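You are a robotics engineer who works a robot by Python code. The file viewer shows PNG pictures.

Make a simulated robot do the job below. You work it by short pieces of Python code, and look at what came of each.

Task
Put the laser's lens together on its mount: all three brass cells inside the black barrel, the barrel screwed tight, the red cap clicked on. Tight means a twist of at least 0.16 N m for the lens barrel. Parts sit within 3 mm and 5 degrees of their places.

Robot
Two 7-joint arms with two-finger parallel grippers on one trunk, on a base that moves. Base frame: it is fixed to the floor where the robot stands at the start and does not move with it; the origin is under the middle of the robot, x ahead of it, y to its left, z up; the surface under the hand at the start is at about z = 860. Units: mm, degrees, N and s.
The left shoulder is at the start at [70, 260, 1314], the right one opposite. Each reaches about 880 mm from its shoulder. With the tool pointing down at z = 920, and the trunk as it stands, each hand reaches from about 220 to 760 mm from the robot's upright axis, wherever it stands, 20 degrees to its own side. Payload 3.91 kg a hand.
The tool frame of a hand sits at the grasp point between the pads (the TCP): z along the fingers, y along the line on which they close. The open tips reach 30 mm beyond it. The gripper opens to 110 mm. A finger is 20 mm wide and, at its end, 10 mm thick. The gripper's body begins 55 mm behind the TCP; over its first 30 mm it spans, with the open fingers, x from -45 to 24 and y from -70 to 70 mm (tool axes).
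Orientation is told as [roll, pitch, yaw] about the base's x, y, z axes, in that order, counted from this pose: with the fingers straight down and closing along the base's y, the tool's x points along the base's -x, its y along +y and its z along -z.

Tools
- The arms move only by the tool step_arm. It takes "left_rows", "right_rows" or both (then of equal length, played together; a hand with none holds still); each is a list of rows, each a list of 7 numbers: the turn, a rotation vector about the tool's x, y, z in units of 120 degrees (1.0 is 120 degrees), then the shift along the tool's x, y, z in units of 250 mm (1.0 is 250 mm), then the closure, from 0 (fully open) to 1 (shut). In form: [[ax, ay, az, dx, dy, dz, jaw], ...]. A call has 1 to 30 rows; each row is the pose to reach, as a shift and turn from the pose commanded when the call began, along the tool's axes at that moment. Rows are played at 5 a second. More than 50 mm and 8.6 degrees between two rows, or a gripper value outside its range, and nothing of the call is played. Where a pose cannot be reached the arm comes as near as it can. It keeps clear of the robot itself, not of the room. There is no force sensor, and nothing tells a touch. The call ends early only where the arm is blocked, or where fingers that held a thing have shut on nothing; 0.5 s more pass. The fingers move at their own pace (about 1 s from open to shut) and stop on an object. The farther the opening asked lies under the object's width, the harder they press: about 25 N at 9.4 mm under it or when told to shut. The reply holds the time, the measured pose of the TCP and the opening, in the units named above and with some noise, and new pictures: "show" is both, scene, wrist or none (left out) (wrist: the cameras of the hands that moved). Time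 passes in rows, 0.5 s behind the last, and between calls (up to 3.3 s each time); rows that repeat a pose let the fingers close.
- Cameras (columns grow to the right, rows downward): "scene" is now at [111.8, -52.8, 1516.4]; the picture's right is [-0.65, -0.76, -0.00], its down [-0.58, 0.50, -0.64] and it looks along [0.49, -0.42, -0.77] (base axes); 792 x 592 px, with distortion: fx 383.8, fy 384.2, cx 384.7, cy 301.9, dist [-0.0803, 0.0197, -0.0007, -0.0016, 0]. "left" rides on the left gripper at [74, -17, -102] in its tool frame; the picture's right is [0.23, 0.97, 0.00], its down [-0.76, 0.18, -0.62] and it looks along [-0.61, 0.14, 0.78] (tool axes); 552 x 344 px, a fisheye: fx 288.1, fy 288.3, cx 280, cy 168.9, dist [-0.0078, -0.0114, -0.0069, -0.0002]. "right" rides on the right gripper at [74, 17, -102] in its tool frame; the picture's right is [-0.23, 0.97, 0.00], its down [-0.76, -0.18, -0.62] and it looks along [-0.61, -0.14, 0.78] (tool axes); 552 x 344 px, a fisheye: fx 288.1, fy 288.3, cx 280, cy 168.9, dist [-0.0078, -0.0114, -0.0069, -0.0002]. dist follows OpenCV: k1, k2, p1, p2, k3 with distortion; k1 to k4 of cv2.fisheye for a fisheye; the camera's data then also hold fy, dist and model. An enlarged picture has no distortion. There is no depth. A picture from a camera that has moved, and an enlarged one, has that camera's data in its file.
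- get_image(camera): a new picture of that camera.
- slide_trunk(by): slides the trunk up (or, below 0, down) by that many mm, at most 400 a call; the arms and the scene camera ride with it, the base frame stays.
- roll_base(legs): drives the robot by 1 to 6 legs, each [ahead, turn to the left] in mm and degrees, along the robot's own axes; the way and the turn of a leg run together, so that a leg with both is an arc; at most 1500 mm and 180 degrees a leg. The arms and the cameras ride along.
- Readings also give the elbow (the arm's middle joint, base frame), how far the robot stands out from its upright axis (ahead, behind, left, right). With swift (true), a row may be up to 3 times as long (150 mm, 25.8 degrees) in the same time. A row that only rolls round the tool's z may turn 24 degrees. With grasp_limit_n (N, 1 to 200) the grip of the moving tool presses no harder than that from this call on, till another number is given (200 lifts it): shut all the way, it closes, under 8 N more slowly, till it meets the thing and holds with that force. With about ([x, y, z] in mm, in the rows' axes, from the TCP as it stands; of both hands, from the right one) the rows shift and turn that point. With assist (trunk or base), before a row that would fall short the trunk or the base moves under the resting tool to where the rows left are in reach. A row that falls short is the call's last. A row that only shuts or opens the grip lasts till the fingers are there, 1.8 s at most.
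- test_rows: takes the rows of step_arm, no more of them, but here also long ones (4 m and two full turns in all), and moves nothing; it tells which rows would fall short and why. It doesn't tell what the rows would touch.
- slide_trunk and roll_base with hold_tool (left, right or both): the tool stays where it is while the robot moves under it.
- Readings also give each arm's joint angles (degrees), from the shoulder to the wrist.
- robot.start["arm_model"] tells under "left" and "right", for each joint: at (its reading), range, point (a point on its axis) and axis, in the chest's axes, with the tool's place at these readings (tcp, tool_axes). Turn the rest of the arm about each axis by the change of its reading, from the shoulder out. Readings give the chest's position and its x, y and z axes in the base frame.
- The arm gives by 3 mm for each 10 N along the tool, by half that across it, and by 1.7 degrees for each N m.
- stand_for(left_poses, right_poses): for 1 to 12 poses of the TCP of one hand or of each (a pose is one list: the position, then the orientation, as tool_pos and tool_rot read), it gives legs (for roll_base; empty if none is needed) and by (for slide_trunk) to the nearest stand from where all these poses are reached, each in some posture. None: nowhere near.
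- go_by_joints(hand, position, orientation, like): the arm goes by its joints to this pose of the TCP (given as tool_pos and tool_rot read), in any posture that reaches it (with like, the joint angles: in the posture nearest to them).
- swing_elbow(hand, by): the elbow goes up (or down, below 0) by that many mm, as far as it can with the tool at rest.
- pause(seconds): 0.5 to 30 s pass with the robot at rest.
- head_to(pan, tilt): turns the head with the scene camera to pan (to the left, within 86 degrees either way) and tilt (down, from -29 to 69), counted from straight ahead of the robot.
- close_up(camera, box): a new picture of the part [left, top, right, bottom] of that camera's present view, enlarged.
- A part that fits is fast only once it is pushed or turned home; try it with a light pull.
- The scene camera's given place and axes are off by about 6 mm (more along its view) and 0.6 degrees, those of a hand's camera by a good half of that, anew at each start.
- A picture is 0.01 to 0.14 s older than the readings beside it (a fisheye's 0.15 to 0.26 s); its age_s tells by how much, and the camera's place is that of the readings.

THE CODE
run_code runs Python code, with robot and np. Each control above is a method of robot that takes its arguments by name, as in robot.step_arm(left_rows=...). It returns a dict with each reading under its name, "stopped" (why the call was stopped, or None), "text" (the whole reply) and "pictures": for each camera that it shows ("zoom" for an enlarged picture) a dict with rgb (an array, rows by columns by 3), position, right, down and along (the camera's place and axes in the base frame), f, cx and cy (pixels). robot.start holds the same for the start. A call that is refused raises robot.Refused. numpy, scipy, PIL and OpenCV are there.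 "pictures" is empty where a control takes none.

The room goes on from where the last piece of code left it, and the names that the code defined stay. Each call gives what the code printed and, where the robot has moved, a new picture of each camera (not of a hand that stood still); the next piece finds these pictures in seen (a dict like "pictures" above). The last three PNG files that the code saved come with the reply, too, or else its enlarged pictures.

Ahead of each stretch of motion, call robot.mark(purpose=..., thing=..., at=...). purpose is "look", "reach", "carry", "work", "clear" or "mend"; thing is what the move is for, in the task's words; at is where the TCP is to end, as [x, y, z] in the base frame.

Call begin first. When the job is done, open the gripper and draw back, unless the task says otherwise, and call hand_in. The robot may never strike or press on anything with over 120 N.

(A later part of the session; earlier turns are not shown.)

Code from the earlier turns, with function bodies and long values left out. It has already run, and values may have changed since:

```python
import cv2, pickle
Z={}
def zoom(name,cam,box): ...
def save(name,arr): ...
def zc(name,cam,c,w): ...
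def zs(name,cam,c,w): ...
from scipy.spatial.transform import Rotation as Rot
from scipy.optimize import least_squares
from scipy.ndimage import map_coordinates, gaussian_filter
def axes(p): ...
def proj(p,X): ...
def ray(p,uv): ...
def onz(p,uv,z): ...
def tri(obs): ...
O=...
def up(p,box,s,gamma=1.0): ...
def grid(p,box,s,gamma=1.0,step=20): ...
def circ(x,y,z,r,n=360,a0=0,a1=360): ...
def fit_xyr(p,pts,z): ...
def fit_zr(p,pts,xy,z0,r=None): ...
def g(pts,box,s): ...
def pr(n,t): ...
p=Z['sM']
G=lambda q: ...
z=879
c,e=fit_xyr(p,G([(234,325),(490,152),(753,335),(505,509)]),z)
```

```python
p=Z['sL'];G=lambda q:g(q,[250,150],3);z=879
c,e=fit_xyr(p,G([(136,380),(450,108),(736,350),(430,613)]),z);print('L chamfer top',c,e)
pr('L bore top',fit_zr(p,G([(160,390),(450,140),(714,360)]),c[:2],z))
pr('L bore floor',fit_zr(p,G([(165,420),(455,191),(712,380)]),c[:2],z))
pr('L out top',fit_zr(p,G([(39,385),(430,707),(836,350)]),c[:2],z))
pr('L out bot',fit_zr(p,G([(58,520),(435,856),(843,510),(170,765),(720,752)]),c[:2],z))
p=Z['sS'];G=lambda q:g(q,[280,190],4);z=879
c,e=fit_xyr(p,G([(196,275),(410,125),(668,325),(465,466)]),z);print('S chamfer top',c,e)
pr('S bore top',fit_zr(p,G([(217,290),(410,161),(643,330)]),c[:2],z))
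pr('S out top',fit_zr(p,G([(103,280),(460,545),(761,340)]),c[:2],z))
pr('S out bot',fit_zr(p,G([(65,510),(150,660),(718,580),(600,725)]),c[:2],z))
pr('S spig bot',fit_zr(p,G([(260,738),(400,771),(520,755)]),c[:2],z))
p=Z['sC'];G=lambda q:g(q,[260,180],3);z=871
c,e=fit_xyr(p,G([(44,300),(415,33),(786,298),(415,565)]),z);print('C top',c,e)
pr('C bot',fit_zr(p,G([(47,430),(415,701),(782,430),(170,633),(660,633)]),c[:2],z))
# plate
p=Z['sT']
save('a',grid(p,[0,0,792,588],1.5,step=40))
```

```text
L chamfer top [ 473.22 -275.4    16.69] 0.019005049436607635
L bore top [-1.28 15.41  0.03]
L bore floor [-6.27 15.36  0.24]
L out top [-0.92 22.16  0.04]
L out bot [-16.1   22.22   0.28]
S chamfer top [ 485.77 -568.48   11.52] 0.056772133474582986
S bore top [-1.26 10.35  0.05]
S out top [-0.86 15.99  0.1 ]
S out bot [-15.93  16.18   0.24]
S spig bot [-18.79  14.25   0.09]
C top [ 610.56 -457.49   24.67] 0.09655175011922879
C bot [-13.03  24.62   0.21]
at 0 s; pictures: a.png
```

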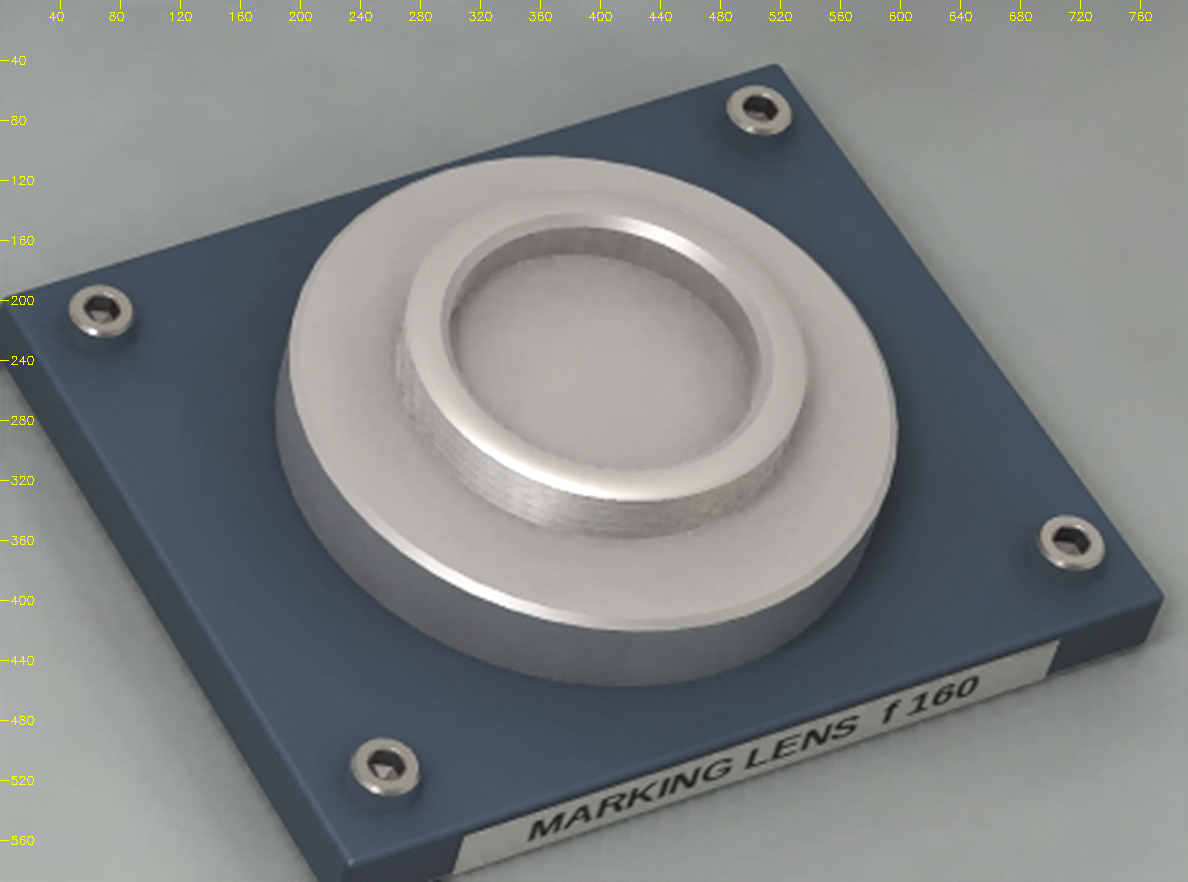

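```python
r=robot.get_image(camera='right'); print(r.keys()); print(r['text']); print(r['pictures']['right']['position'])
def projd(p,X):
    c=(np.atleast_2d(X)-p['position'])@axes(p).T
    if p.get('model')=='fisheye':
        rr=np.hypot(c[:,0],c[:,1]);th=np.arctan2(rr,c[:,2]);k=p['dist']
        td=th*(1+k[0]*th**2+k[1]*th**4+k[2]*th**6+k[3]*th**8);x=c[:,0]/rr*td;y=c[:,1]/rr*td
    elif p.get('model')=='radial':
        x=c[:,0]/c[:,2];y=c[:,1]/c[:,2];k=p['dist'];r2=x*x+y*y;s=1+k[0]*r2+k[1]*r2**2
        x,y=x*s+2*k[2]*x*y+k[3]*(r2+2*x*x),y*s+k[2]*(r2+2*y*y)+2*k[3]*x*y
    else: x=c[:,0]/c[:,2];y=c[:,1]/c[:,2]
    return np.stack([p['cx']+p['f']*x,p['cy']+p.get('fy',p['f'])*y],1)
def topdown(p,z,x0=280,x1=780,y0=-850,y1=-150,s=1.5):
    xs=np.arange(x1,x0,-1/s);ys=np.arange(y1,y0,-1/s);Y,X=np.meshgrid(ys,xs)
    uv=projd(p,np.stack([X.ravel(),Y.ravel(),np.full(X.size,z)],1)).astype(np.float32)
    a=cv2.remap(p['rgb'],uv[:,0].reshape(X.shape),uv[:,1].reshape(X.shape),cv2.INTER_CUBIC)
    for x in range(300,x1,50): cv2.putText(a,'-'+str(x),(0,int((x1-x)*s)+4),0,.4,(255,0,0))
    for y in range(-800,y1,50): cv2.putText(a,'|'+str(y),(int((y1-y)*s)-2,12),0,.4,(255,0,0))
    return a
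save('a',topdown(robot.start['pictures']['right'],859));save('b',topdown(robot.start['pictures']['scene'],859))
```

```text
dict_keys(['stopped', 'text', 'taken', 'pictures'])
taken
[ 365.3 -453.8 1316. ]
at 0 s; pictures: a.png, b.png
```

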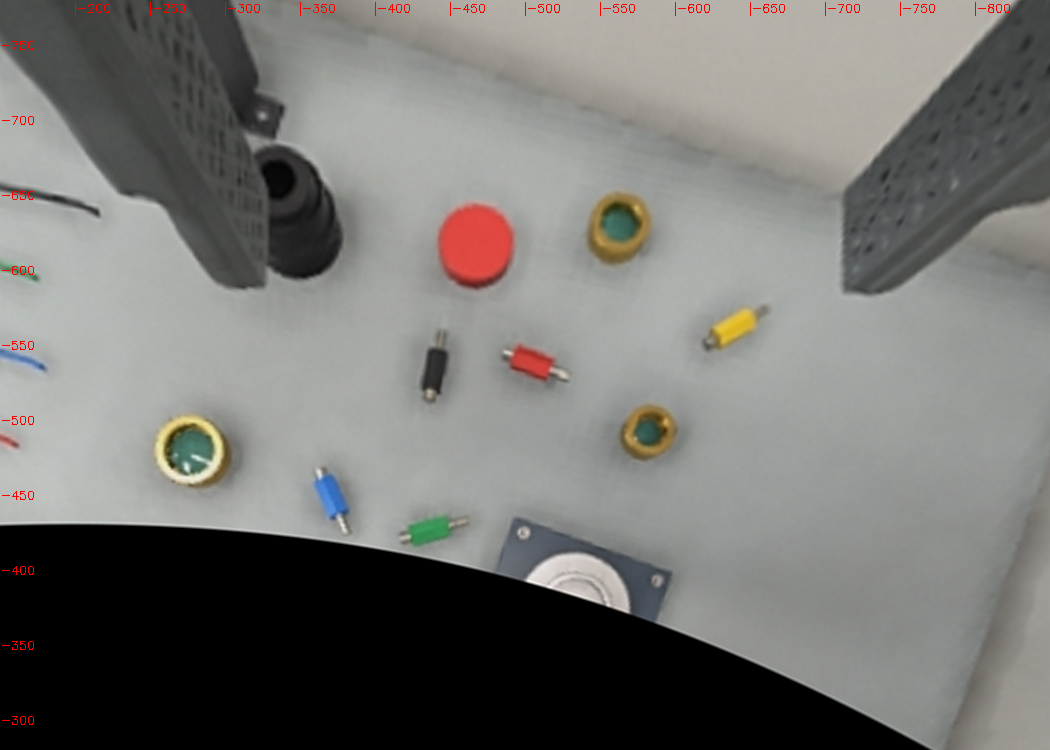

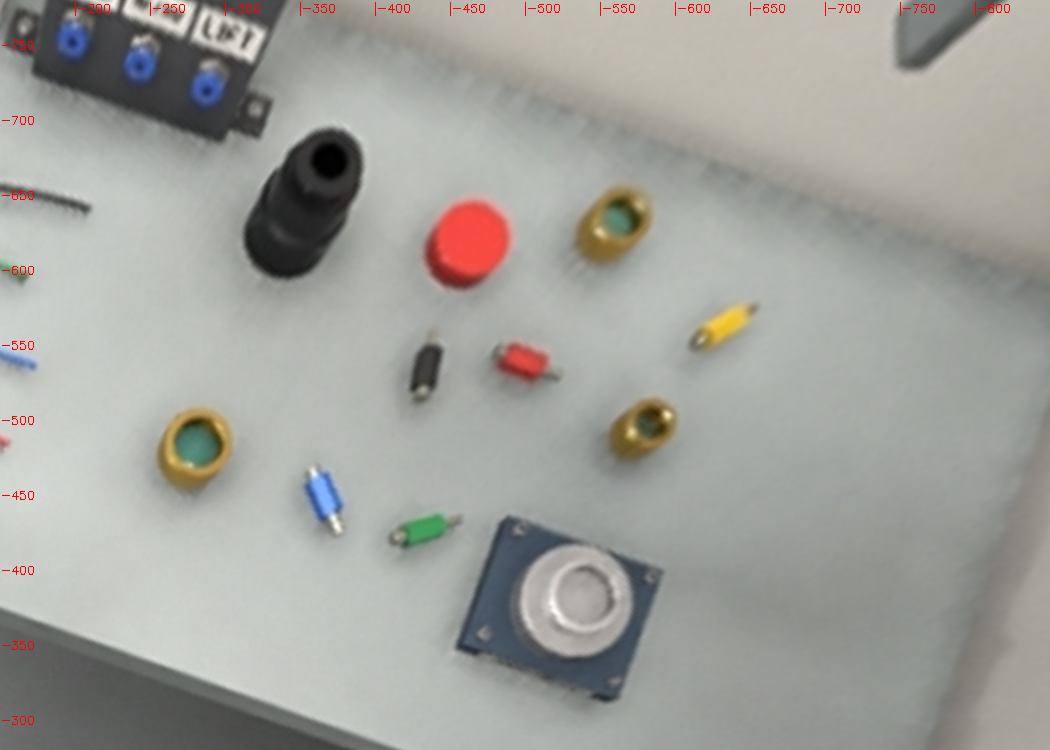

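```python
R0=np.diag([-1.,1,-1])
def Ry(yaw): return Rot.from_euler('z',yaw,degrees=True).as_matrix()@R0
def Rm(rpy): return Rot.from_euler('xyz',rpy,degrees=True).as_matrix()@R0
cmd=dict(p=np.array([438.0,-471.5,1215.2]),yaw=0.,w=110.)
LOG=[]
def torows(P):
    Rc=Ry(cmd['yaw']);rows=[]
    for q in P:
        d=Rc.T@(np.array(q[:3])-cmd['p'])
        rows.append([0,0,float(-(q[3]-cmd['yaw'])/120),*map(float,d/250),float(np.clip(1-q[4]/110,0,1))])
    return rows
def path(wps,v=40,wv=8,blend=25,nmin=2):
    W=np.array([[*cmd['p'],cmd['yaw'],cmd['w']]]+[list(w) for w in wps],float)
    pts=[W[0]]
    for i in range(1,len(W)-1):
        la=np.linalg.norm((W[i]-W[i-1])[:3]);lb=np.linalg.norm((W[i+1]-W[i])[:3])
        a=W[i]+(W[i-1]-W[i])*min(.5,blend/max(la,1e-6));b=W[i]+(W[i+1]-W[i])*min(.5,blend/max(lb,1e-6))
        for t in np.linspace(0,1,15): pts.append((1-t)**2*a+2*t*(1-t)*W[i]+t*t*b)
    pts.append(W[-1]);pts=np.array(pts);D=np.diff(pts,axis=0)
    s=np.r_[0,np.cumsum(np.maximum(np.linalg.norm(D[:,:3],axis=1)/v,np.abs(D[:,3])/wv)+1e-9)]
    n=nmin
    while True:
        k=np.arange(n);prof=np.minimum(1,np.minimum((k+1)/3,(n-k)/3.5))
        if prof.sum()>=s[-1]: break
        n+=1
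    u=np.cumsum(prof)/prof.sum()*s[-1]
    return np.stack([np.interp(u,s,pts[:,j]) for j in range(5)],1)
def play(P,show=None,**kw):
    global last
    if show: kw['show']=show
    r=robot.step_arm(right_rows=torows(P),**kw);last=r
    q=P[-1];cmd.update(p=np.array(q[:3],float),yaw=float(q[3]),w=float(q[4]))
    LOG.append((np.array(q),r['right_tool_pos'],r['right_tool_rot'],r['right_grip_width'],r['right_joint angles']))
    print('cmd',np.array(q),'| pos',r['right_tool_pos'],'rot',r['right_tool_rot'],'w',r['right_grip_width'],'| q',r['right_joint angles'],'stopped',r['stopped'])
    if r['stopped']: print(r['text'])
    return r
for yl in (0,-19):
    print(robot.test_rows(right_rows=torows([[475,-282,950,yl,70],[475,-282,896,yl,70],[475,-282,980,yl,70],[374,-527,980,yl,70],[374,-527,920,yl,70],[623,-558,960,-19,70],[623,-558,896,-19,70],[374,-527,980,-19,70],[489,-577,896,-19,70],[614,-466,892,-19,70]]))['text'])
print(path([[475,-282,955,-10,72]]))
```

```text
right hand would fall short: row 1, 2, 3, 6, 7, 8, 9, 10 (row 1: joint 1, 2 at its end (1 is at the shoulder); short by 49.0 mm and 0.0 degrees; another posture of the arm reaches the last pose; with assist the robot looks for a place from which the rows are in reach)
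right hand would fall short: row 1, 2, 3, 4, 6, 7, 8, 9, 10 (row 1: joint 1, 7 at its end (1 is at the shoulder); short by 81.0 mm and 5.0 degrees; another posture of the arm reaches the last pose; with assist the robot looks for a place from which the rows are in reach)
[[ 439.42 -464.25 1205.25   -0.38  108.55]
 [ 442.25 -449.75 1185.34   -1.15  105.64]
 [ 446.49 -428.01 1155.48   -2.3   101.28]
 [ 450.74 -406.26 1125.62   -3.44   96.92]
 [ 454.98 -384.52 1095.76   -4.59   92.56]
 [ 459.23 -362.77 1065.9    -5.74   88.2 ]
 [ 463.48 -341.02 1036.05   -6.89   83.84]
 [ 467.72 -319.28 1006.19   -8.03   79.48]
 [ 471.36 -300.64  980.59   -9.02   75.74]
 [ 473.79 -288.21  963.53   -9.67   73.25]
 [ 475.   -282.    955.    -10.     72.  ]]
at 0 s; pictures: scene
```

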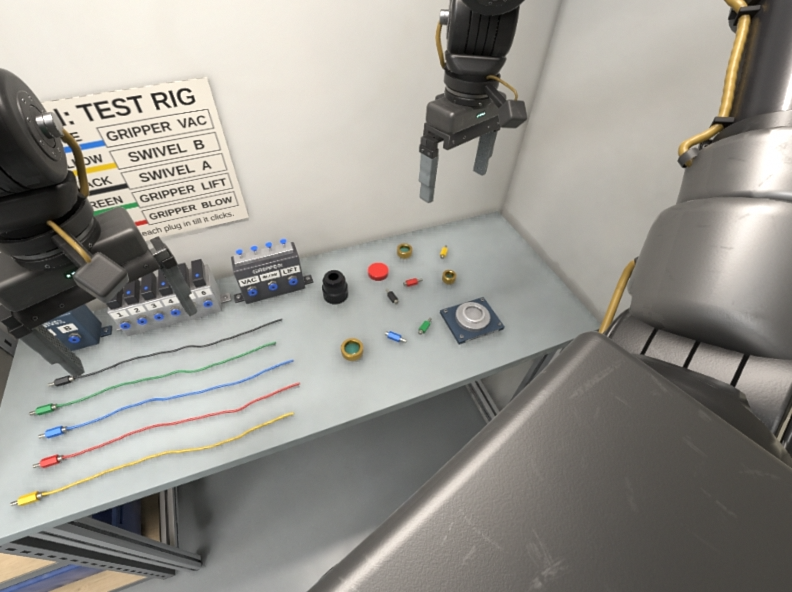

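```python
AM=robot.start['arm_model']['right'];CH=np.array(robot.start['chest position'])
lo,hi=np.array(AM['range']).T
def fk(q,ch=None,allp=False):
    ch=CH if ch is None else ch
    R=np.eye(3);t=np.zeros(3);P=[]
    for i in range(7):
        a=np.array(AM['axis'][i]);a/=np.linalg.norm(a);p=np.array(AM['point'][i])
        P.append(R@p+t+ch)
        Ri=Rot.from_rotvec(a*np.radians(q[i]-AM['at'][i])).as_matrix()
        t=R@(p-Ri@p)+t;R=R@Ri
    out=R@np.array(AM['tcp'])+t+ch,R@np.array(AM['tool_axes']).T
    return (*out,np.array(P)) if allp else out
def ik(p,yaw,q0,ch=None,wr=0.02):
    def f(q):
        x,R=fk(q,ch);return np.r_[x-p,300*Rot.from_matrix(R@Ry(yaw).T).as_rotvec(),wr*(q-q0)]
    s=least_squares(f,np.clip(q0,lo+.1,hi-.1),bounds=(lo,hi));return s.x,np.linalg.norm(s.fun[:6])
rng=np.random.default_rng(0)
for name,p in dict(L=[475,-282,896],T=[374,-527,930],M=[623,-558,896]).items():
    S=[]
    for k in range(25):
        q,e=ik(np.array(p),-19,rng.uniform(lo,hi))
        if e<1:S.append(np.r_[q,fk(q,allp=True)[2][3],np.minimum(q-lo,hi-q).min()])
    print(name);print(np.round(np.array(sorted(S,key=lambda s:s[1]))))
poses=[[475,-282,896,0,0,-19],[374,-527,920,0,0,-19],[374,-527,1040,0,0,-19],[623,-558,896,0,0,-19],[489,-577,896,0,0,-19],[622,-346,900,0,0,-19]]
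print(robot.stand_for(right_poses=poses)['text'])
```

```text
L
[[  97.  -23.  140.  105.   43.   -4. -148.  426. -131. 1335.    0.]
 [ 100.  -19.  147.  105.   36.   -3. -150.  432. -152. 1353.    0.]
 [ 100.  -19.  147.  105.   36.   -3. -150.  432. -152. 1353.    0.]
 [  83.   38. -112.  102.  -65.  -11.  172.  382. -471. 1264.    0.]
 [  66.   40.  -83.  100.  -84.  -19.  167.  355. -479. 1192.    0.]
 [  73.   40.  -95.  101.  -76.  -16.  169.  366. -479. 1221.    3.]]
T
[[ 101.   14.  132.  108.   45.   -2.  172.  430. -372. 1363.    0.]
 [ 101.   14.  132.  108.   45.   -2.  172.  430. -372. 1363.    0.]
 [ 101.   14.  132.  108.   45.   -2.  172.  429. -372. 1363.    0.]
 [ 111.   25.  147.  110.   23.    1.  165.  394. -433. 1411.    0.]
 [ 111.   25.  147.  110.   23.    1.  165.  394. -433. 1411.    0.]
 [ 106.   73. -139.  108.  -56.   -5.  140.  202. -616. 1329.    8.]
 [  37.   74.  -47.  104.  -84.  -15.  133.  162. -618. 1226.    0.]
 [  37.   74.  -47.  104.  -84.  -15.  133.  162. -618. 1226.    0.]
 [  46.   76.  -60.  105.  -80.  -13.  134.  166. -621. 1243.    4.]
 [  92.   76. -119.  107.  -63.   -7.  138.  189. -621. 1304.   21.]
 [  52.   77.  -68.  105.  -77.  -12.  135.  168. -622. 1252.    7.]
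 [  83.   77. -108.  106.  -67.   -8.  137.  183. -622. 1291.   17.]
 [  83.   77. -107.  106.  -67.   -8.  137.  183. -622. 1291.   17.]
 [  68.   77.  -88.  106.  -72.  -10.  136.  175. -623. 1273.   12.]
 [ -66.  111.   27.  108.  -49.   -3.  142.  217. -609. 1350.    0.]
 [ -62.  144.  -20.  110.    3.    2.  159.  350. -490. 1428.    3.]
 [ -64.  147.  -23.  110.    8.    2.  160.  361. -477. 1426.    0.]]
M
[[  53.   20.   16.   33.   32.  -88.  -38.  370. -396. 1127.   27.]
 [  51.   20.   16.   36.   25.  -90.  -31.  364. -399. 1118.   25.]
 [  69.   22.   27.    2.   45.  -65.  -53.  403. -414. 1217.    0.]
 [  48.   22.   19.   40.   -2.  -92.   -8.  349. -412. 1107.   23.]
 [  48.   22.   19.   40.   -5.  -92.   -5.  348. -413. 1107.   23.]
 [  49.   24.   20.   38.  -18.  -91.    6.  347. -423. 1112.   24.]
 [  50.   25.   20.   36.  -23.  -90.   11.  347. -428. 1116.   25.]
 [  52.   27.   17.   30.  -36.  -86.   23.  351. -441. 1134.   28.]
 [  78.   27. -146.   18.  -46.   50.  127.  401. -418. 1217.    1.]
 [  78.   27. -146.   19.  -46.   50.  127.  401. -418. 1217.    1.]
 [  53.   28.   15.   28.  -39.  -85.   26.  352. -445. 1141.   26.]
 [  79.   28. -147.   22.  -44.   48.  130.  400. -425. 1226.    0.]
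 [  79.   28. -147.   22.  -44.   48.  130.  400. -425. 1227.    0.]]
legs: [[0.0, -45.0], [106.1, 0.0], [0.0, 60.0]]
by: 0.0
at 0 s; pictures: scene
```

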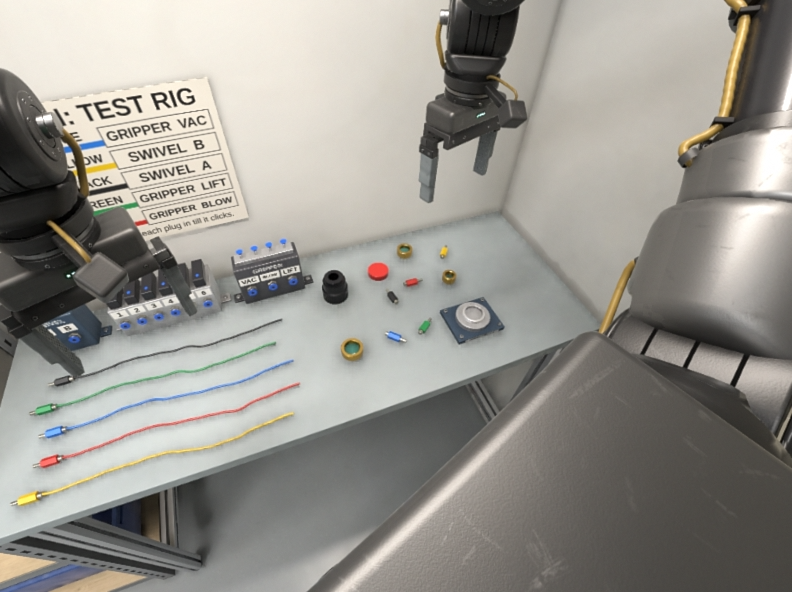

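```python
def ikm(p,yaw,q0,ch):
    def f(q):
        x,R=fk(q,ch);m=np.minimum(q-lo,hi-q)
        return np.r_[x-p,300*Rot.from_matrix(R@Ry(yaw).T).as_rotvec(),0.002*(q-q0),0.6*np.exp(-m/10)]
    s=least_squares(f,np.clip(q0,lo+.1,hi-.1),bounds=(lo,hi),max_nfev=60);return s.x,np.linalg.norm(s.fun[:6])
q0=np.array(AM['at'])
for dz in (-150,-200,-250,-290):
    print(dz)
    for name,p in dict(L=[475,-282,896,0],T=[374,-527,920,0],Th=[374,-527,1040,0],M=[623,-558,896,-19],S=[489,-577,896,-19],B=[622,-346,900,0],C=[614,-466,892,-10]).items():
        q,e=ikm(np.array(p[:3]),p[3],q0,CH+[0,0,dz]);print('  ',name,np.round(q),round(e,1),round(np.minimum(q-lo,hi-q).min()),np.round(fk(q,CH+[0,0,dz],True)[2][3]))
```

```text
-150
   L [-64. 146.  46. 116. -56.   8. 166.] 0.0 1 [ 372. -454. 1288.]
   T [-28. 118.   4. 117. -56.  10. 129.] 0.0 27 [ 181. -593. 1309.]
   Th [-11. 127.   1. 117. -62.  27. 127.] 0.0 20 [ 143. -563. 1382.]
   M [-66. 147.   8.  62. -27.  44. 151.] 15.8 0 [ 374. -463. 1267.]
   S [-52. 129.  14.  87. -46.  25. 139.] 0.0 14 [ 281. -550. 1291.]
   B [-66. 147.  42.  85. -53.  21. 142.] 33.4 0 [ 380. -449. 1277.]
   C [-66. 147.  25.  72. -43.  33. 142.] 7.3 0 [ 378. -455. 1271.]
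-200
   L [-60. 143.  53. 117. -63.  13. 166.] 0.0 4 [ 356. -466. 1256.]
   T [-19. 122.   2. 118. -58.  17. 129.] 0.0 25 [ 165. -582. 1292.]
   Th [ -7. 131.   2. 114. -65.  34. 125.] 0.0 16 [ 131. -546. 1357.]
   M [-66. 147.  17.  54. -46.  49. 137.] 3.9 0 [ 376. -459. 1219.]
   S [-46. 128.  18.  87. -56.  27. 135.] 0.0 19 [ 263. -554. 1258.]
   B [-66. 147.  51.  81. -65.  23. 136.] 20.6 0 [ 380. -446. 1231.]
   C [-64. 146.  32.  68. -57.  35. 134.] 0.0 1 [ 373. -456. 1232.]
-250
   L [-56. 142.  58. 117. -69.  19. 165.] 0.0 5 [ 341. -471. 1226.]
   T [-13. 125.   1. 117. -61.  24. 128.] 0.0 22 [ 149. -569. 1271.]
   Th [ -5. 135.   3. 109. -69.  41. 120.] 0.0 12 [ 122. -526. 1331.]
   M [-66. 147.  28.  44. -67.  48. 120.] 5.9 0 [ 378. -454. 1172.]
   S [-41. 129.  17.  86. -61.  31. 133.] 0.0 18 [ 253. -547. 1233.]
   B [-66. 147.  61.  76. -78.  23. 130.] 15.6 0 [ 379. -444. 1186.]
   C [-61. 146.  38.  65. -68.  36. 127.] 0.0 1 [ 367. -455. 1199.]
-290
   L [-52. 142.  60. 116. -72.  24. 164.] 0.0 5 [ 328. -470. 1208.]
   T [ -9. 128.   2. 116. -63.  30. 126.] 0.0 19 [ 138. -556. 1252.]
   Th [ -4. 139.   4. 105. -73.  46. 116.] 0.0 8 [ 119. -507. 1309.]
   M [-63. 147.  30.  43. -74.  47. 114.] 13.4 0 [ 372. -453. 1150.]
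   S [-36. 132.  16.  84. -64.  35. 131.] 0.0 15 [ 247. -537. 1215.]
   B [-64. 147.  65.  73. -84.  23. 127.] 18.6 0 [ 375. -443. 1157.]
   C [-60. 147.  43.  59. -77.  36. 120.] 0.0 0 [ 367. -449. 1168.]
at 0 s; pictures: none, as the robot has not moved
```

```python
import time
AX=np.array(AM['axis']);AX/=np.linalg.norm(AX,axis=1)[:,None];PT=np.array(AM['point']);AT=np.array(AM['at']);TC=np.array(AM['tcp']);TA=np.array(AM['tool_axes']).T
KK=[np.array([[0,-a[2],a[1]],[a[2],0,-a[0]],[-a[1],a[0],0]]) for a in AX];K2=[k@k for k in KK]
def fkj(q):
    R=np.eye(3);t=np.zeros(3);P=[];A=[]
    for i in range(7):
        P.append(R@PT[i]+t);A.append(R@AX[i]);th=np.radians(q[i]-AT[i])
        Ri=np.eye(3)+np.sin(th)*KK[i]+(1-np.cos(th))*K2[i];t=R@(PT[i]-Ri@PT[i])+t;R=R@Ri
    x=R@TC+t;P=np.array(P);A=np.array(A)
    return x,R@TA,np.vstack([np.cross(A,x-P).T,300*A.T])*np.pi/180,P
def ikf(p,yaw,q0,it=60,free7=True):
    q=np.array(q0,float);Rt=Ry(yaw);l=lo.copy();h=hi.copy()
    if free7:l[6]=-999;h[6]=999
    for k in range(it):
        x,R,J,P=fkj(q);E=Rt@R.T;e=np.r_[p-x,150*np.array([E[2,1]-E[1,2],E[0,2]-E[2,0],E[1,0]-E[0,1]])]
        Ji=J.T@np.linalg.inv(J@J.T+0.02*np.eye(6));gq=np.exp(-(q-l)/10)-np.exp(-(h-q)/10)
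        n=(np.eye(7)-Ji@J)@gq/np.abs(gq).max()*(6 if k<it-8 else 0)
        d=Ji@e+n;d*=min(1,12/max(np.abs(d).max(),1e-9));q=np.clip(q+d,l,h)
    return q,np.linalg.norm(e),np.minimum(q-l,h-q).min()
PS=dict(L=[475,-282,896,-10],Lh=[475,-282,970,-10],T=[374,-527,920,-10],Th=[374,-527,1010,-10],M=[623,-558,896,-19],Mh=[623,-558,970,-19],S=[489,-577,896,-19],B=[622,-346,900,-10],Bh=[622,-346,1000,-10])
FAM=dict(A=AT,B=[80,55,-110,90,-65,10,140],C=[30,20,16,70,0,-95,0])
def ev(fam,bx,by,hd,dz,verbose=False):
    Rb=Rot.from_euler('z',hd,degrees=True).as_matrix();out=[]
    for n,p in PS.items():
        pl=Rb.T@(np.array(p[:3])-CH-[bx,by,dz]);q,e,m=ikf(pl,p[3]-hd,FAM[fam]);out.append(round(m) if e<1 else -round(e))
        if verbose:print(n,np.round(q),round(e,1),np.round(Rb@fkj(q)[3][3]+CH+[bx,by,dz]))
    return out
print(list(PS))
for fam in 'BC':
    for dz in (110,50,0,-80,-150,-220): print(fam,dz,ev(fam,0,0,0,dz))
for b in [(60,0,0),(100,0,0),(0,0,10),(0,0,20),(60,5,10)]:
    for dz in (-200,-260): print('A',b,dz,ev('A',*b,dz))
```

```text
['L', 'Lh', 'T', 'Th', 'M', 'Mh', 'S', 'B', 'Bh']
B 110 [29, 26, 34, 23, -128, -54, 33, 28, 24]
B 50 [26, 23, 27, 15, -84, 5, 29, 25, 22]
B 0 [24, 22, 21, 8, 1, 11, 24, 24, 20]
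B -80 [22, 20, 10, -2, 12, 11, 17, 21, 17]
B -150 [20, 19, 1, -33, 11, 2, 11, 18, 14]
B -220 [19, 18, -17, -79, 3, -114, 6, 15, 11]
C 110 [14, 1, 10, -40, -24, 27, 24, 30, 10]
C 50 [3, -63, -6, -113, 20, 19, 13, 17, 1]
C 0 [-35, -125, -64, -179, 23, 10, 5, 8, -40]
C -80 [-133, -232, -165, -284, 9, -2, -47, -22, -108]
C -150 [-226, -315, -259, -343, 0, -49, -113, -83, -161]
C -220 [-312, -352, -333, -359, -46, -85, -175, -139, -203]
A (60, 0, 0) -200 [5, 6, 16, 18, 8, 6, 23, 1, -2]
A (60, 0, 0) -260 [6, 6, 17, 13, 7, 2, 20, 1, -20]
A (100, 0, 0) -200 [4, 5, 11, 13, 14, 11, 26, 4, 3]
A (100, 0, 0) -260 [4, 8, 12, 12, 12, 7, 21, 4, 1]
A (0, 0, 10) -200 [13, 13, 21, 17, 12, 11, 27, 7, 5]
A (0, 0, 10) -260 [13, 11, 19, 12, 11, 6, 22, 7, 1]
A (0, 0, 20) -200 [9, 9, 18, 11, 26, 20, 27, 19, 14]
A (0, 0, 20) -260 [9, 12, 13, 7, 21, 15, 22, 17, 10]
A (60, 5, 10) -200 [4, 4, 14, 14, 21, 17, 28, 13, 11]
A (60, 5, 10) -260 [4, 7, 15, 9, 18, 12, 22, 12, 7]
at 0 s; pictures: none, as the robot has not moved
```

```python
for dz in (-30,-50): print(dz,ev('B',0,0,0,dz,True))
qL,e,m=ikf(np.array([475,-282,965])-CH-[0,0,-40],0,FAM['B']);print(qL,e,m)
for t in np.linspace(0,1,9):
    x,R,J,P=fkj(AT+(qL-AT)*t);print(np.round(x+CH+[0,0,-40]),np.round(R[:,2],2),np.round(P[3]+CH))
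```

```text
L [  92.   37. -121.  106.  -61.   -7.  167.] 0.0 [ 389. -466. 1279.]
Lh [ 104.   37. -123.  113.  -63.    1.  173.] 0.0 [ 382. -469. 1343.]
T [  95.   77. -118.  109.  -67.   -6.  130.] 0.0 [ 182. -623. 1279.]
Th [ 121.   78. -130.  114.  -79.    2.  134.] 0.0 [ 166. -626. 1320.]
M [  82.   29. -141.   23.  -54.   45.  121.] 0.0 [ 404. -428. 1216.]
Mh [  92.   33. -135.   30.  -67.   38.  113.] 0.0 [ 401. -446. 1275.]
S [  89.   61. -118.   74.  -62.    7.  124.] 0.0 [ 277. -578. 1267.]
B [  90.   28. -121.   63.  -62.   13.  138.] 0.0 [ 416. -415. 1266.]
Bh [ 103.   29. -126.   71.  -65.   20.  143.] 0.0 [ 407. -424. 1344.]
-30 [23, 21, 17, 5, 6, 12, 22, 22, 19]
L [  95.   37. -122.  108.  -62.   -5.  169.] 0.0 [ 388. -467. 1276.]
Lh [ 107.   37. -124.  114.  -63.    3.  174.] 0.0 [ 378. -469. 1340.]
T [ 100.   78. -120.  110.  -70.   -5.  131.] 0.0 [ 178. -624. 1268.]
Th [ 127.   78. -133.  115.  -82.    4.  135.] 0.0 [ 163. -626. 1309.]
M [  85.   30. -138.   25.  -59.   42.  118.] 0.0 [ 404. -433. 1213.]
Mh [  95.   33. -135.   31.  -69.   37.  113.] 0.0 [ 399. -449. 1270.]
S [  93.   62. -120.   76.  -64.    8.  125.] 0.0 [ 273. -581. 1260.]
B [  92.   29. -122.   65.  -62.   14.  140.] 0.0 [ 415. -418. 1262.]
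Bh [ 106.   29. -127.   72.  -66.   22.  143.] 0.0 [ 404. -424. 1339.]
-50 [22, 21, 14, 2, 9, 12, 20, 22, 18]
[ 104.49   37.32 -123.54  113.31  -62.99    1.22  162.86] 2.925008061192887e-13 21.010244302110408
[ 438. -472. 1175.] [ 0. -0. -1.] [ 206. -536. 1537.]
[ 390. -545. 1148.] [ 0.07  0.08 -0.99] [ 130. -588. 1496.]
[ 356. -561. 1084.] [ 0.12  0.22 -0.97] [  86. -623. 1426.]
[ 352. -523. 1014.] [ 0.12  0.36 -0.92] [  84. -638. 1347.]
[ 372. -450.  960.] [ 0.08  0.48 -0.87] [ 124. -634. 1280.]
[ 398. -366.  934.] [-0.01  0.52 -0.85] [ 193. -613. 1245.]
[ 420. -298.  929.] [-0.09  0.45 -0.89] [ 271. -576. 1251.]
[ 442. -267.  937.] [-0.1   0.27 -0.96] [ 340. -527. 1298.]
[ 475. -282.  965.] [ 0.  0. -1.] [ 381. -469. 1377.]
at 0 s; pictures: none, as the robot has not moved
```

```python
qL,e,m=ikf(np.array([475,-282,1045])-CH,15,FAM['B']);print(qL,e,m)
print([round(fkj(AT+(qL-AT)*t)[0][2]+CH[2]) for t in np.linspace(0,1,9)])
robot.mark(purpose='reach',thing='large brass cell',at=[475,-282,1045])
r=robot.go_by_joints(hand='right',position=[475,-282,1045],orientation=[0,0,15],like=[float(v) for v in qL]);last=r
print(r['text'])
cmd.update(p=np.array([475.,-282,1045]),yaw=15.)
```

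```text
[ 110.86   37.32 -124.52  115.55  -63.78    5.98  149.58] 1.224453024397718e-13 20.224419500154134
[1215, 1191, 1131, 1065, 1019, 999, 1000, 1013, 1045]
clock: 5.0
left_tool_pos: [457.9, -2.8, 1215.2]
left_tool_rot: [0.0, 0.0, 0.0]
left_grip_width: 110.0
left_joint angles: [132.8, -2.4, -116.9, 100.7, -53.4, 36.9, -165.0]
left_elbow: [354.0, 219.2, 1559.1]
right_tool_pos: [475.3, -282.4, 1045.3]
right_tool_rot: [0.3, -0.2, 15.0]
right_grip_width: 110.3
right_joint angles: [109.1, 38.5, -121.3, 115.2, -66.3, 5.8, 148.9]
right_elbow: [370.5, -473.3, 1399.6]
trunk travel left (down, up): [-824.0, 116.0]
robot x, y, heading: [0.3, -0.9, 0.0]
stands out: [524.0, 284.0, 324.0, 553.0]
chest position: [2.6, 0.9, 1312.6]
chest axes: [[1.0, 0.0, -0.0003], [0.0, 1.0, 0.0], [0.0003, 0.0, 1.0]]
head pan, tilt: [-40.4, 49.9]
at 5 s; pictures: scene, right
```

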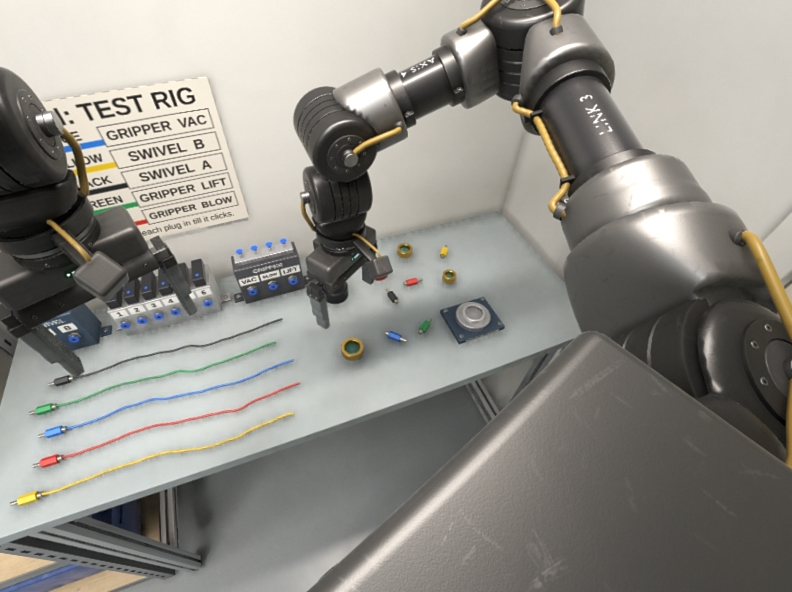

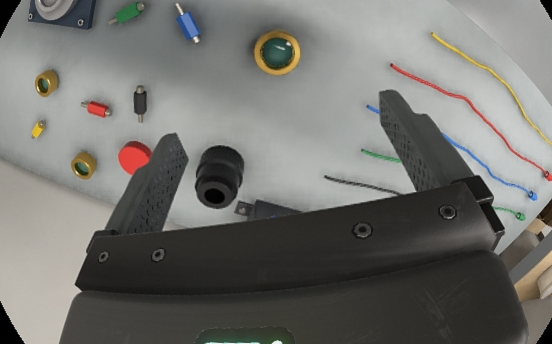

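```python
DIM=dict(rL=22.2,rM=19.0,rS=16.0,rC=24.7,sB=1.0,rT=36.0,hc=16.0,hC=14.0,hB=59.4,hT=19.8)
def model(o,D):
    if o in 'LMS':
        r=D['r'+o];s=dict(L=17.7,M=15,S=12)[o];return [(0,r-.9),(-.9,r),(-D['hc'],r),(-20,s),(-21,s-1)]
    if o=='C': r=D['rC'];return [(0,r-1),(-1,r),(-D['hC'],r)]
    if o=='B': s=D['sB'];return [(0,20.2*s),(-1.1,21.2*s),(-10.9*s,25.2*s),(-32.2*s,28.7*s),(-D['hB'],28.7*s)]
    if o=='T': r=D['rT'];return [(-8.3,r-.8),(-9.1,r),(-D['hT'],r)]
TT=np.radians(np.arange(0,360,2.));CS=np.stack([np.cos(TT),np.sin(TT),0*TT],1)
def mpts(o,X,D): return np.vstack([np.asarray(X)+[0,0,dz]+r*CS for dz,r in model(o,D)])
POS=dict(L=np.array([475.1,-282,878.5]),M=np.array([623.2,-558,878.7]),S=np.array([489.5,-577,878.7]),C=np.array([614.5,-465.8,871]),B=np.array([624,-347.,917]),T=np.array([374.5,-527,886.]))
CAL=dict(right=np.zeros(6),left=np.zeros(6),scene=np.zeros(6))
def corr(p,d):
    A=axes(p);u,_,vt=np.linalg.svd(A);A=u@vt;q=dict(p);q['position']=p['position']+d[:3]@A
    A2=Rot.from_rotvec(np.radians(d[3:])).as_matrix().T@A;q['right'],q['down'],q['along']=A2;return q
def edges(p,o,X,rad=10,mask=None):
    uv=proj(p,mpts(o,X,DIM));h=cv2.convexHull(uv.astype(np.float32))[:,0].astype(float);h=np.vstack([h,h[:1]])
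    s=np.r_[0,np.cumsum(np.linalg.norm(np.diff(h,axis=0),axis=1))];u=np.linspace(0,s[-1],120,endpoint=False)
    f=lambda u:np.stack([np.interp(u%s[-1],s,h[:,0]),np.interp(u%s[-1],s,h[:,1])],1)
    q=f(u);t=f(u+4)-f(u-4);n=np.stack([t[:,1],-t[:,0]],1);n/=np.linalg.norm(n,axis=1)[:,None];n*=np.sign(((q-q.mean(0))*n).sum(1))[:,None]
    im=gaussian_filter(p['rgb'].astype(float),(.8,.8,0))
    ch={'C':im[...,0]-im[...,1],'B':-im.mean(2),'T':im[...,0]}.get(o,im[...,0]-im[...,2])
    k=np.arange(-rad,rad+.01,.25);S=q[:,None]+n[:,None]*k[None,:,None]
    v=map_coordinates(ch,[S[...,1],S[...,0]],order=3,mode='nearest');gr=-np.gradient(v,axis=1)*4;j=gr.argmax(1);st=gr.max(1)
    e=q+n*k[j][:,None];H,W=ch.shape
    ok=(st>4)&(j>1)&(j<len(k)-2)&(e[:,0]>3)&(e[:,1]>3)&(e[:,0]<W-4)&(e[:,1]<H-4)
    if mask: ok&=mask(e,n)
    return e[ok],n[ok]
def resid(p,o,X,D,e,n):
    uv=proj(p,mpts(o,X,D));return ((e*n).sum(1)-(n@uv.T).max(1))*((np.asarray(X)-p['position'])@p['along'])/p['f']
def track(p,o,X,rads=(45,20,8,4),mask=None):
    X=np.array(X,float);X0=X.copy();d=X-p['position'];d/=np.linalg.norm(d)
    for rad in rads:
        e,n=edges(p,o,X,rad,mask)
        s=least_squares(lambda x:np.r_[resid(p,o,x,DIM,e,n),(x-X0)@d*.03],X,loss='soft_l1',f_scale=.1)
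        s=least_squares(lambda x:np.r_[resid(p,o,x,DIM,e,n),(x-X0)@d*.003],s.x,loss='cauchy',f_scale=.1);X=s.x
    ok=np.abs(s.fun[:-1])<.35
    return X,e[ok],n[ok]
def overlay(p,o,X,e=None):
    a=p['rgb'].copy()
    for dz,r in model(o,DIM):
        for u in proj(p,X+[0,0,dz]+r*CS[::3]): cv2.circle(a,(int(round(u[0])),int(round(u[1]))),0,(0,255,255),-1)
    if e is not None:
        for u in e: cv2.circle(a,(int(round(u[0])),int(round(u[1]))),1,(255,0,255),-1)
    return a
def look(name,cam,X,size):
    w=corr(robot.get_image(camera=cam)['pictures'][cam],CAL[cam]);c=projd(w,X)[0]
    s=max(size/np.linalg.norm(X-w['position'])*w['f'],50)
    return zs(name,cam,c,s)
OBS=[]
def add(name,cam,view,o,X=None,mask=None,store=True,rads=(45,20,8,4)):
    p=corr(Z[name],CAL[cam]);X,e,n=track(p,o[0],POS[o] if X is None else X,rads,mask)
    if store:
        OBS[:]=[b for b in OBS if not(b['name']==name and b['o']==o)];OBS.append(dict(name=name,cam=cam,view=view,o=o,e=e,n=n))
    print(name,o,X,len(e),'rms %.3f'%resid(p,o[0],X,DIM,e,n).std());return overlay(p,o[0],X,e)
def tile(ims,nc=3,h=400):
    ims=[cv2.resize(i,(int(i.shape[1]*h/i.shape[0]),h),interpolation=cv2.INTER_AREA) for i in ims]
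    rows=[np.hstack(ims[i:i+nc]) for i in range(0,len(ims),nc)];W=max(r.shape[1] for r in rows)
    return np.vstack([np.pad(r,((0,0),(0,W-r.shape[1]),(0,0))) for r in rows])
ims=[]
for o in 'LMSB':
    look('v1'+o,'right',POS[o]-[0,0,30 if o=='B' else 10],100 if o=='B' else 70);ims.append(add('v1'+o,'right','v1',o))
for o in 'LMSCT': ims.append(add('r'+o,'right','v0',o))
for o in 'LMCB': ims.append(add('l'+o,'left','l0',o))
save('a',tile(ims,5,340))
ims=[add('s'+o,'scene','s0',o,POS[o]+[-3,7,0]) for o in 'LMSCBT'];save('b',tile(ims))
```

```text
v1L L [ 475.43 -283.95  877.82] 104 rms 0.046
v1M M [ 619.   -558.81  881.66] 96 rms 0.098
v1S S [ 486.87 -577.99  880.79] 101 rms 0.113
v1B B [ 622.88 -350.34  917.78] 91 rms 0.132
rL L [ 477.41 -281.03  875.35] 106 rms 0.074
rM M [ 621.66 -557.9   880.26] 114 rms 0.068
rS S [ 489.15 -577.14  879.84] 112 rms 0.051
rC C [ 650.31 -467.97  812.38] 45 rms 0.144
rT T [ 375.06 -529.59  882.83] 62 rms 0.120
lL L [ 474.68 -280.65  880.7 ] 114 rms 0.077
lM M [ 624.03 -556.51  881.91] 92 rms 0.116
lC C [ 614.93 -463.52  873.82] 113 rms 0.110
lB B [ 622.77 -343.88  921.62] 92 rms 0.130
sL L [ 474.52 -276.05  876.5 ] 116 rms 0.081
sM M [ 618.2  -548.65  880.06] 98 rms 0.113
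sS S [ 486.01 -568.71  878.52] 108 rms 0.127
sC C [ 613.44 -459.67  868.26] 116 rms 0.092
sB B [ 616.98 -338.58  922.5 ] 83 rms 0.132
sT T [ 402.74 -578.72  812.14] 48 rms 0.163
at 5 s; pictures: a.png, b.png
```

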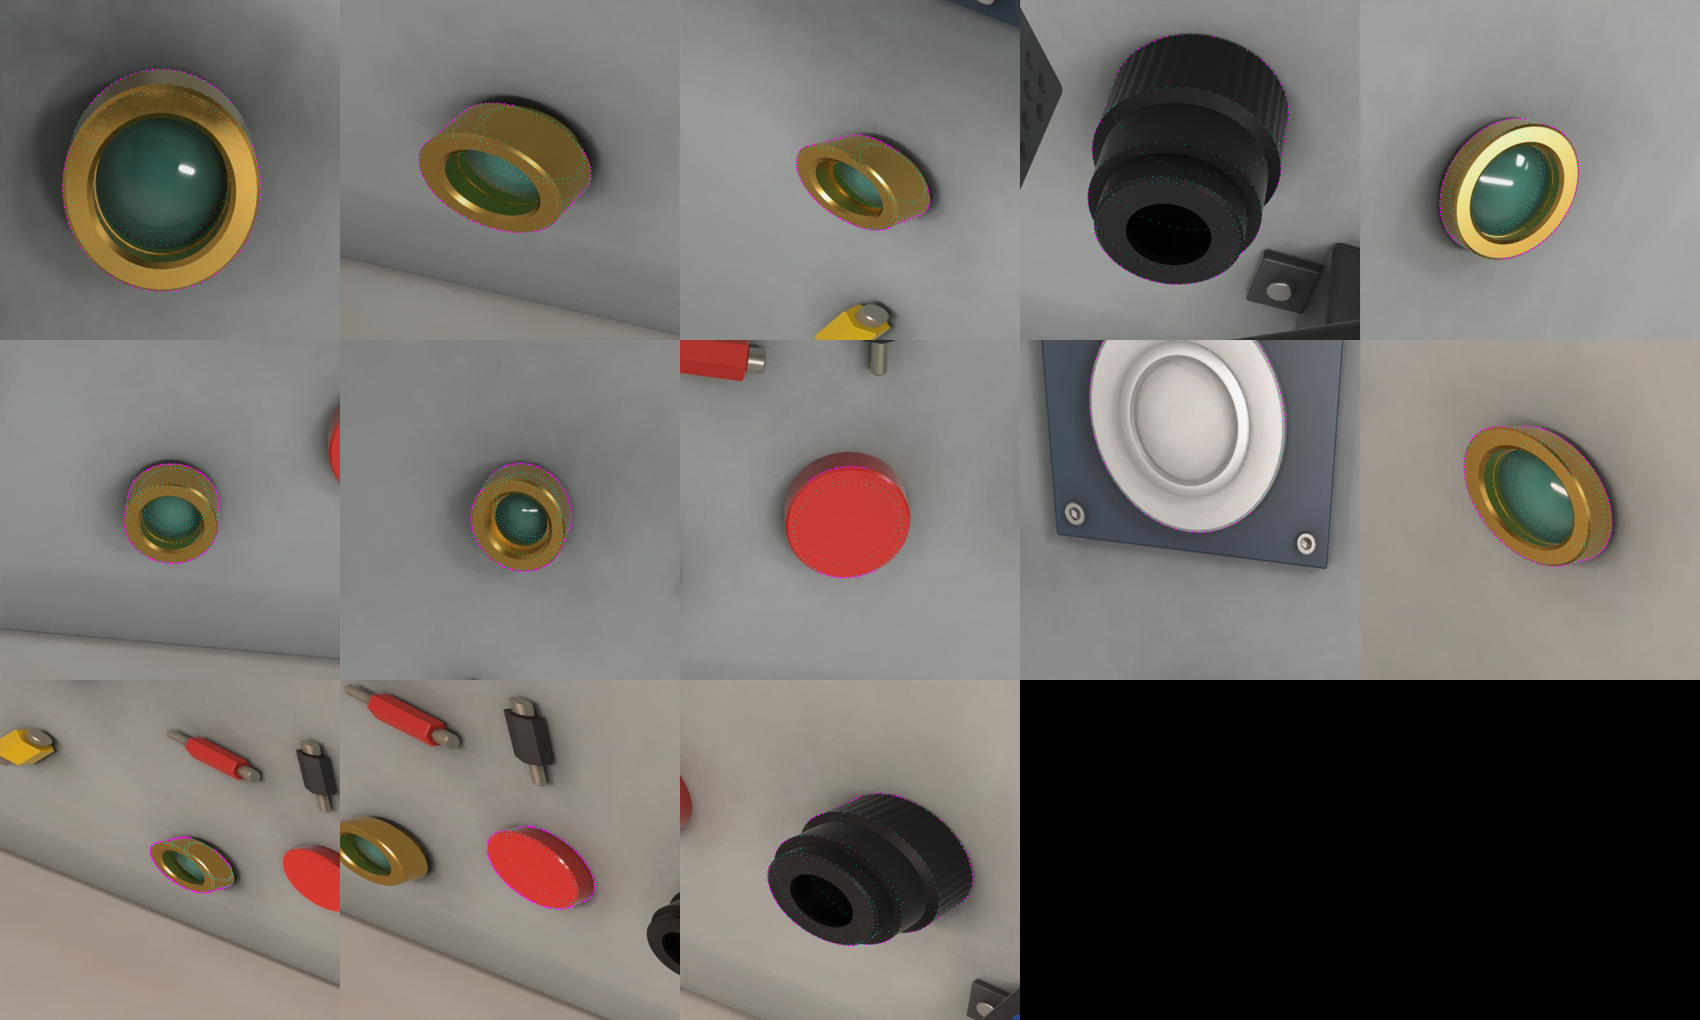

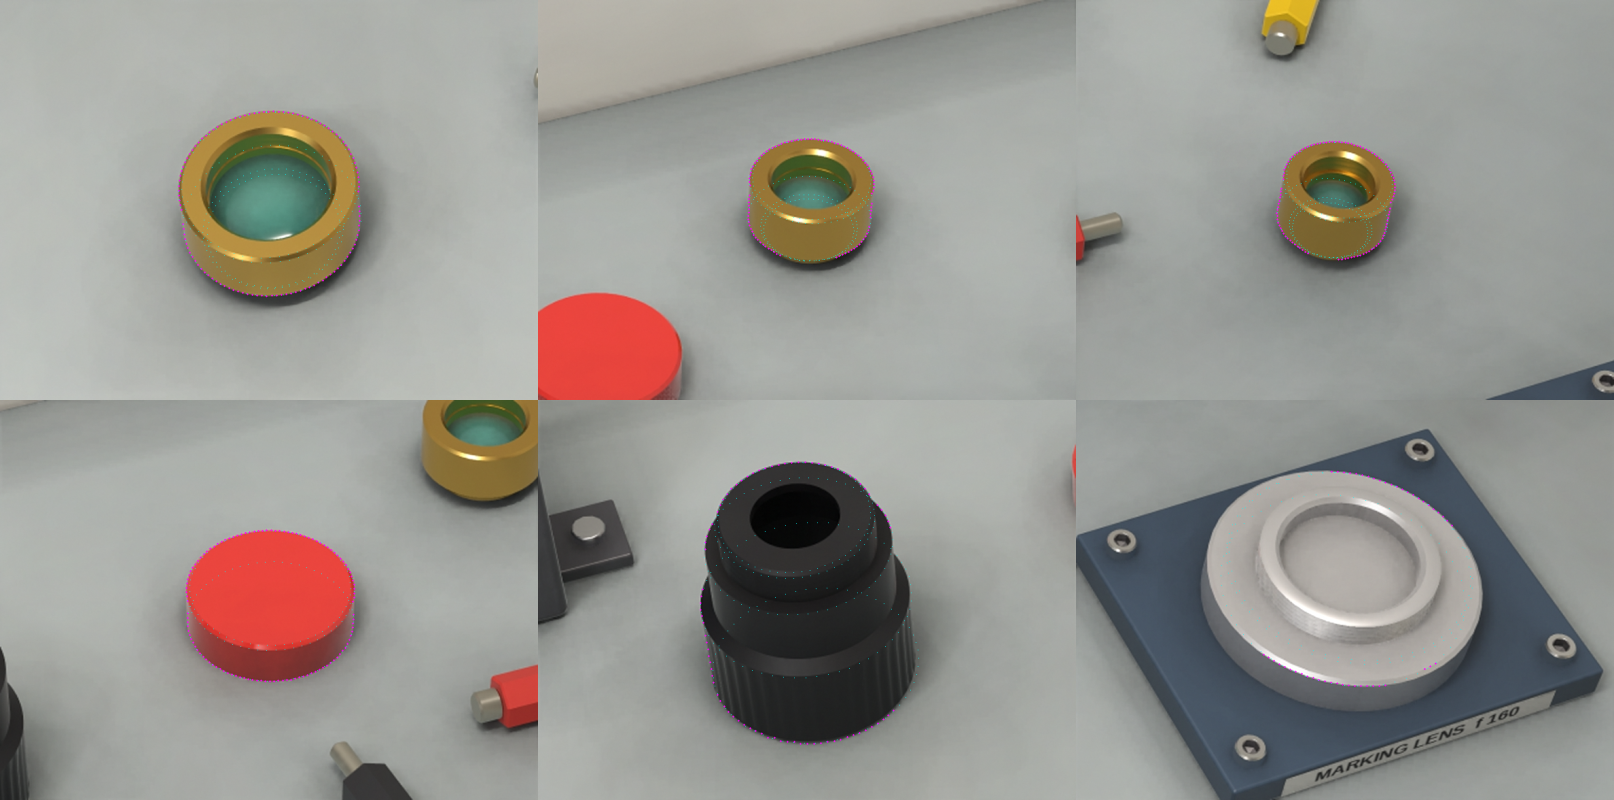

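```python
def chan(p,o):
    im=gaussian_filter(p['rgb'].astype(float),(.8,.8,0));R_,G_,B_=im[...,0],im[...,1],im[...,2]
    if o=='C': return np.clip(200*(R_-G_)/(R_+G_+10),None,50)
    if o=='T': return 300*(R_-B_)/(R_+B_+10)
    if o=='B': return -im.mean(2)
    return R_-B_
def edges(p,o,X,rad=10,mask=None):
    uv=proj(p,mpts(o,X,DIM));h=cv2.convexHull(uv.astype(np.float32))[:,0].astype(float);h=np.vstack([h,h[:1]])
    s=np.r_[0,np.cumsum(np.linalg.norm(np.diff(h,axis=0),axis=1))];u=np.linspace(0,s[-1],120,endpoint=False)
    f=lambda u:np.stack([np.interp(u%s[-1],s,h[:,0]),np.interp(u%s[-1],s,h[:,1])],1)
    q=f(u);t=f(u+4)-f(u-4);n=np.stack([t[:,1],-t[:,0]],1);n/=np.linalg.norm(n,axis=1)[:,None];n*=np.sign(((q-q.mean(0))*n).sum(1))[:,None]
    ch=chan(p,o);k=np.arange(-rad,rad+.01,.25);S=q[:,None]+n[:,None]*k[None,:,None]
    v=map_coordinates(ch,[S[...,1],S[...,0]],order=3,mode='nearest');gr=-np.gradient(v,axis=1)*4;j=gr.argmax(1);st=gr.max(1)
    e=q+n*k[j][:,None];H,W=ch.shape
    ok=(st>3)&(j>1)&(j<len(k)-2)&(e[:,0]>3)&(e[:,1]>3)&(e[:,0]<W-4)&(e[:,1]<H-4)
    if mask: ok&=mask(e,n)
    return e[ok],n[ok]
add('rC','right','v0','C');add('rT','right','v0','T');add('sT','scene','s0','T',POS['T']+[-3,7,0]);add('sC','scene','s0','C',POS['C']+[-3,7,0]);add('lC','left','l0','C')
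DIM0=dict(DIM);DSIG=dict(rL=.2,rM=.2,rS=.2,rC=.2,sB=.01,rT=.3,hc=.2,hC=1,hB=.7,hT=.4)
EXTRA=[];VP={}
def BA(sp=.3,sr=.06):
    cams=list(CAL);views=sorted({b['view'] for b in OBS});objs=sorted({b['o'] for b in OBS});dk=list(DIM)
    def un(x):
        i=0;C={};V={};P={}
        for c in cams:C[c]=x[i:i+6];i+=6
        for v in views:V[v]=x[i:i+6];i+=6
        for o in objs:P[o]=x[i:i+3];i+=3
        return C,V,P,dict(zip(dk,x[i:]))
    x0=np.concatenate([CAL[c] for c in cams]+[VP.get(v,np.zeros(6)) for v in views]+[POS[o] for o in objs]+[[DIM[k] for k in dk]])
    cache={}
    def f(x):
        C,V,P,D=un(x);r=[]
        for i,b in enumerate(OBS):
            d=C[b['cam']]+V[b['view']];key=(i,d.tobytes(),P[b['o']].tobytes(),tuple(model(b['o'][0],D)))
            if key not in cache: cache[key]=resid(corr(Z[b['name']],d),b['o'][0],P[b['o']],D,b['e'],b['n'])/0.7
            r.append(cache[key])
        for c in cams: r.append(C[c]/(np.array([4,4,6,.4,.4,.4])*(1 if c=='scene' else .55)))
        for v in views: r.append(V[v]/np.array([sp]*3+[sr]*3))
        r.append([(D[k]-DIM0[k])/DSIG[k] for k in dk])
        r.append(np.array([P['L'][2]-P['M'][2],P['L'][2]-P['S'][2],(P['C'][2]-D['hC'])-(P['B'][2]-D['hB'])])/.15)
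        for ex in EXTRA: r.append(ex(C,V,P,D))
        return np.concatenate(r)
    s=least_squares(f,x0,max_nfev=8,diff_step=None,x_scale='jac');C,V,P,D=un(s.x);sd=un(np.sqrt(np.diag(np.linalg.inv(s.jac.T@s.jac))))
    CAL.update(C);POS.update(P);DIM.update(D);VP.update(V)
    print('cost',s.cost)
    for c in cams:print(c,C[c],sd[0][c])
    for o in objs:print(o,P[o],sd[2][o])
    print({k:round(float(v),3) for k,v in D.items()});print({v:np.round(V[v],2).tolist() for v in views})
t=time.time();BA();print(time.time()-t)
zs('f1','right',(172,150),60);zs('f2','right',(395,110),60)
save('a',np.hstack([grid(Z['f1'],[0,0,552,552],1.5,.7,40),grid(Z['f2'],[0,0,552,552],1.5,.7,40)]))
```

```text
rC C [ 615.22 -465.92  869.8 ] 115 rms 0.085
rT T [ 375.03 -529.18  885.14] 82 rms 0.140
sT T [ 369.84 -518.11  889.62] 118 rms 0.103
sC C [ 612.33 -458.77  869.83] 116 rms 0.090
lC C [ 612.99 -459.71  877.79] 103 rms 0.133
cost 38.81195762215781
right [ 1.72  0.88 -0.88  0.13  0.29 -0.32] [1.43 1.5  2.13 0.1  0.1  0.11]
left [-3.53 -0.35  2.81  0.09 -0.    0.24] [1.42 1.59 2.09 0.13 0.11 0.12]
scene [-2.29 -3.59  4.06  0.1   0.35 -0.46] [1.81 1.66 1.96 0.1  0.13 0.12]
B [ 622.03 -345.71  919.56] [2.   1.65 2.24]
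C [ 612.81 -462.88  873.64] [2.06 1.7  2.28]
L [ 474.28 -280.84  881.41] [1.79 1.47 2.27]
M [ 621.34 -554.78  881.51] [2.16 1.8  2.28]
S [ 489.07 -574.8   881.32] [2.02 1.68 2.27]
T [ 374.57 -527.4   888.5 ] [1.89 1.55 2.32]
{'rL': 21.925, 'rM': 18.887, 'rS': 15.913, 'rC': 24.543, 'sB': 0.991, 'rT': 36.024, 'hc': 16.285, 'hC': 14.124, 'hB': 60.048, 'hT': 20.247}
{'l0': [-0.07, -0.01, 0.02, 0.01, -0.0, 0.02], 's0': [-0.01, -0.02, 0.01, 0.0, 0.01, -0.01], 'v0': [-0.23, -0.0, -0.17, 0.01, -0.09, -0.0], 'v1': [0.26, 0.02, 0.17, -0.0, 0.11, -0.02]}
0.2608516216278076
at 5 s; pictures: a.png
```

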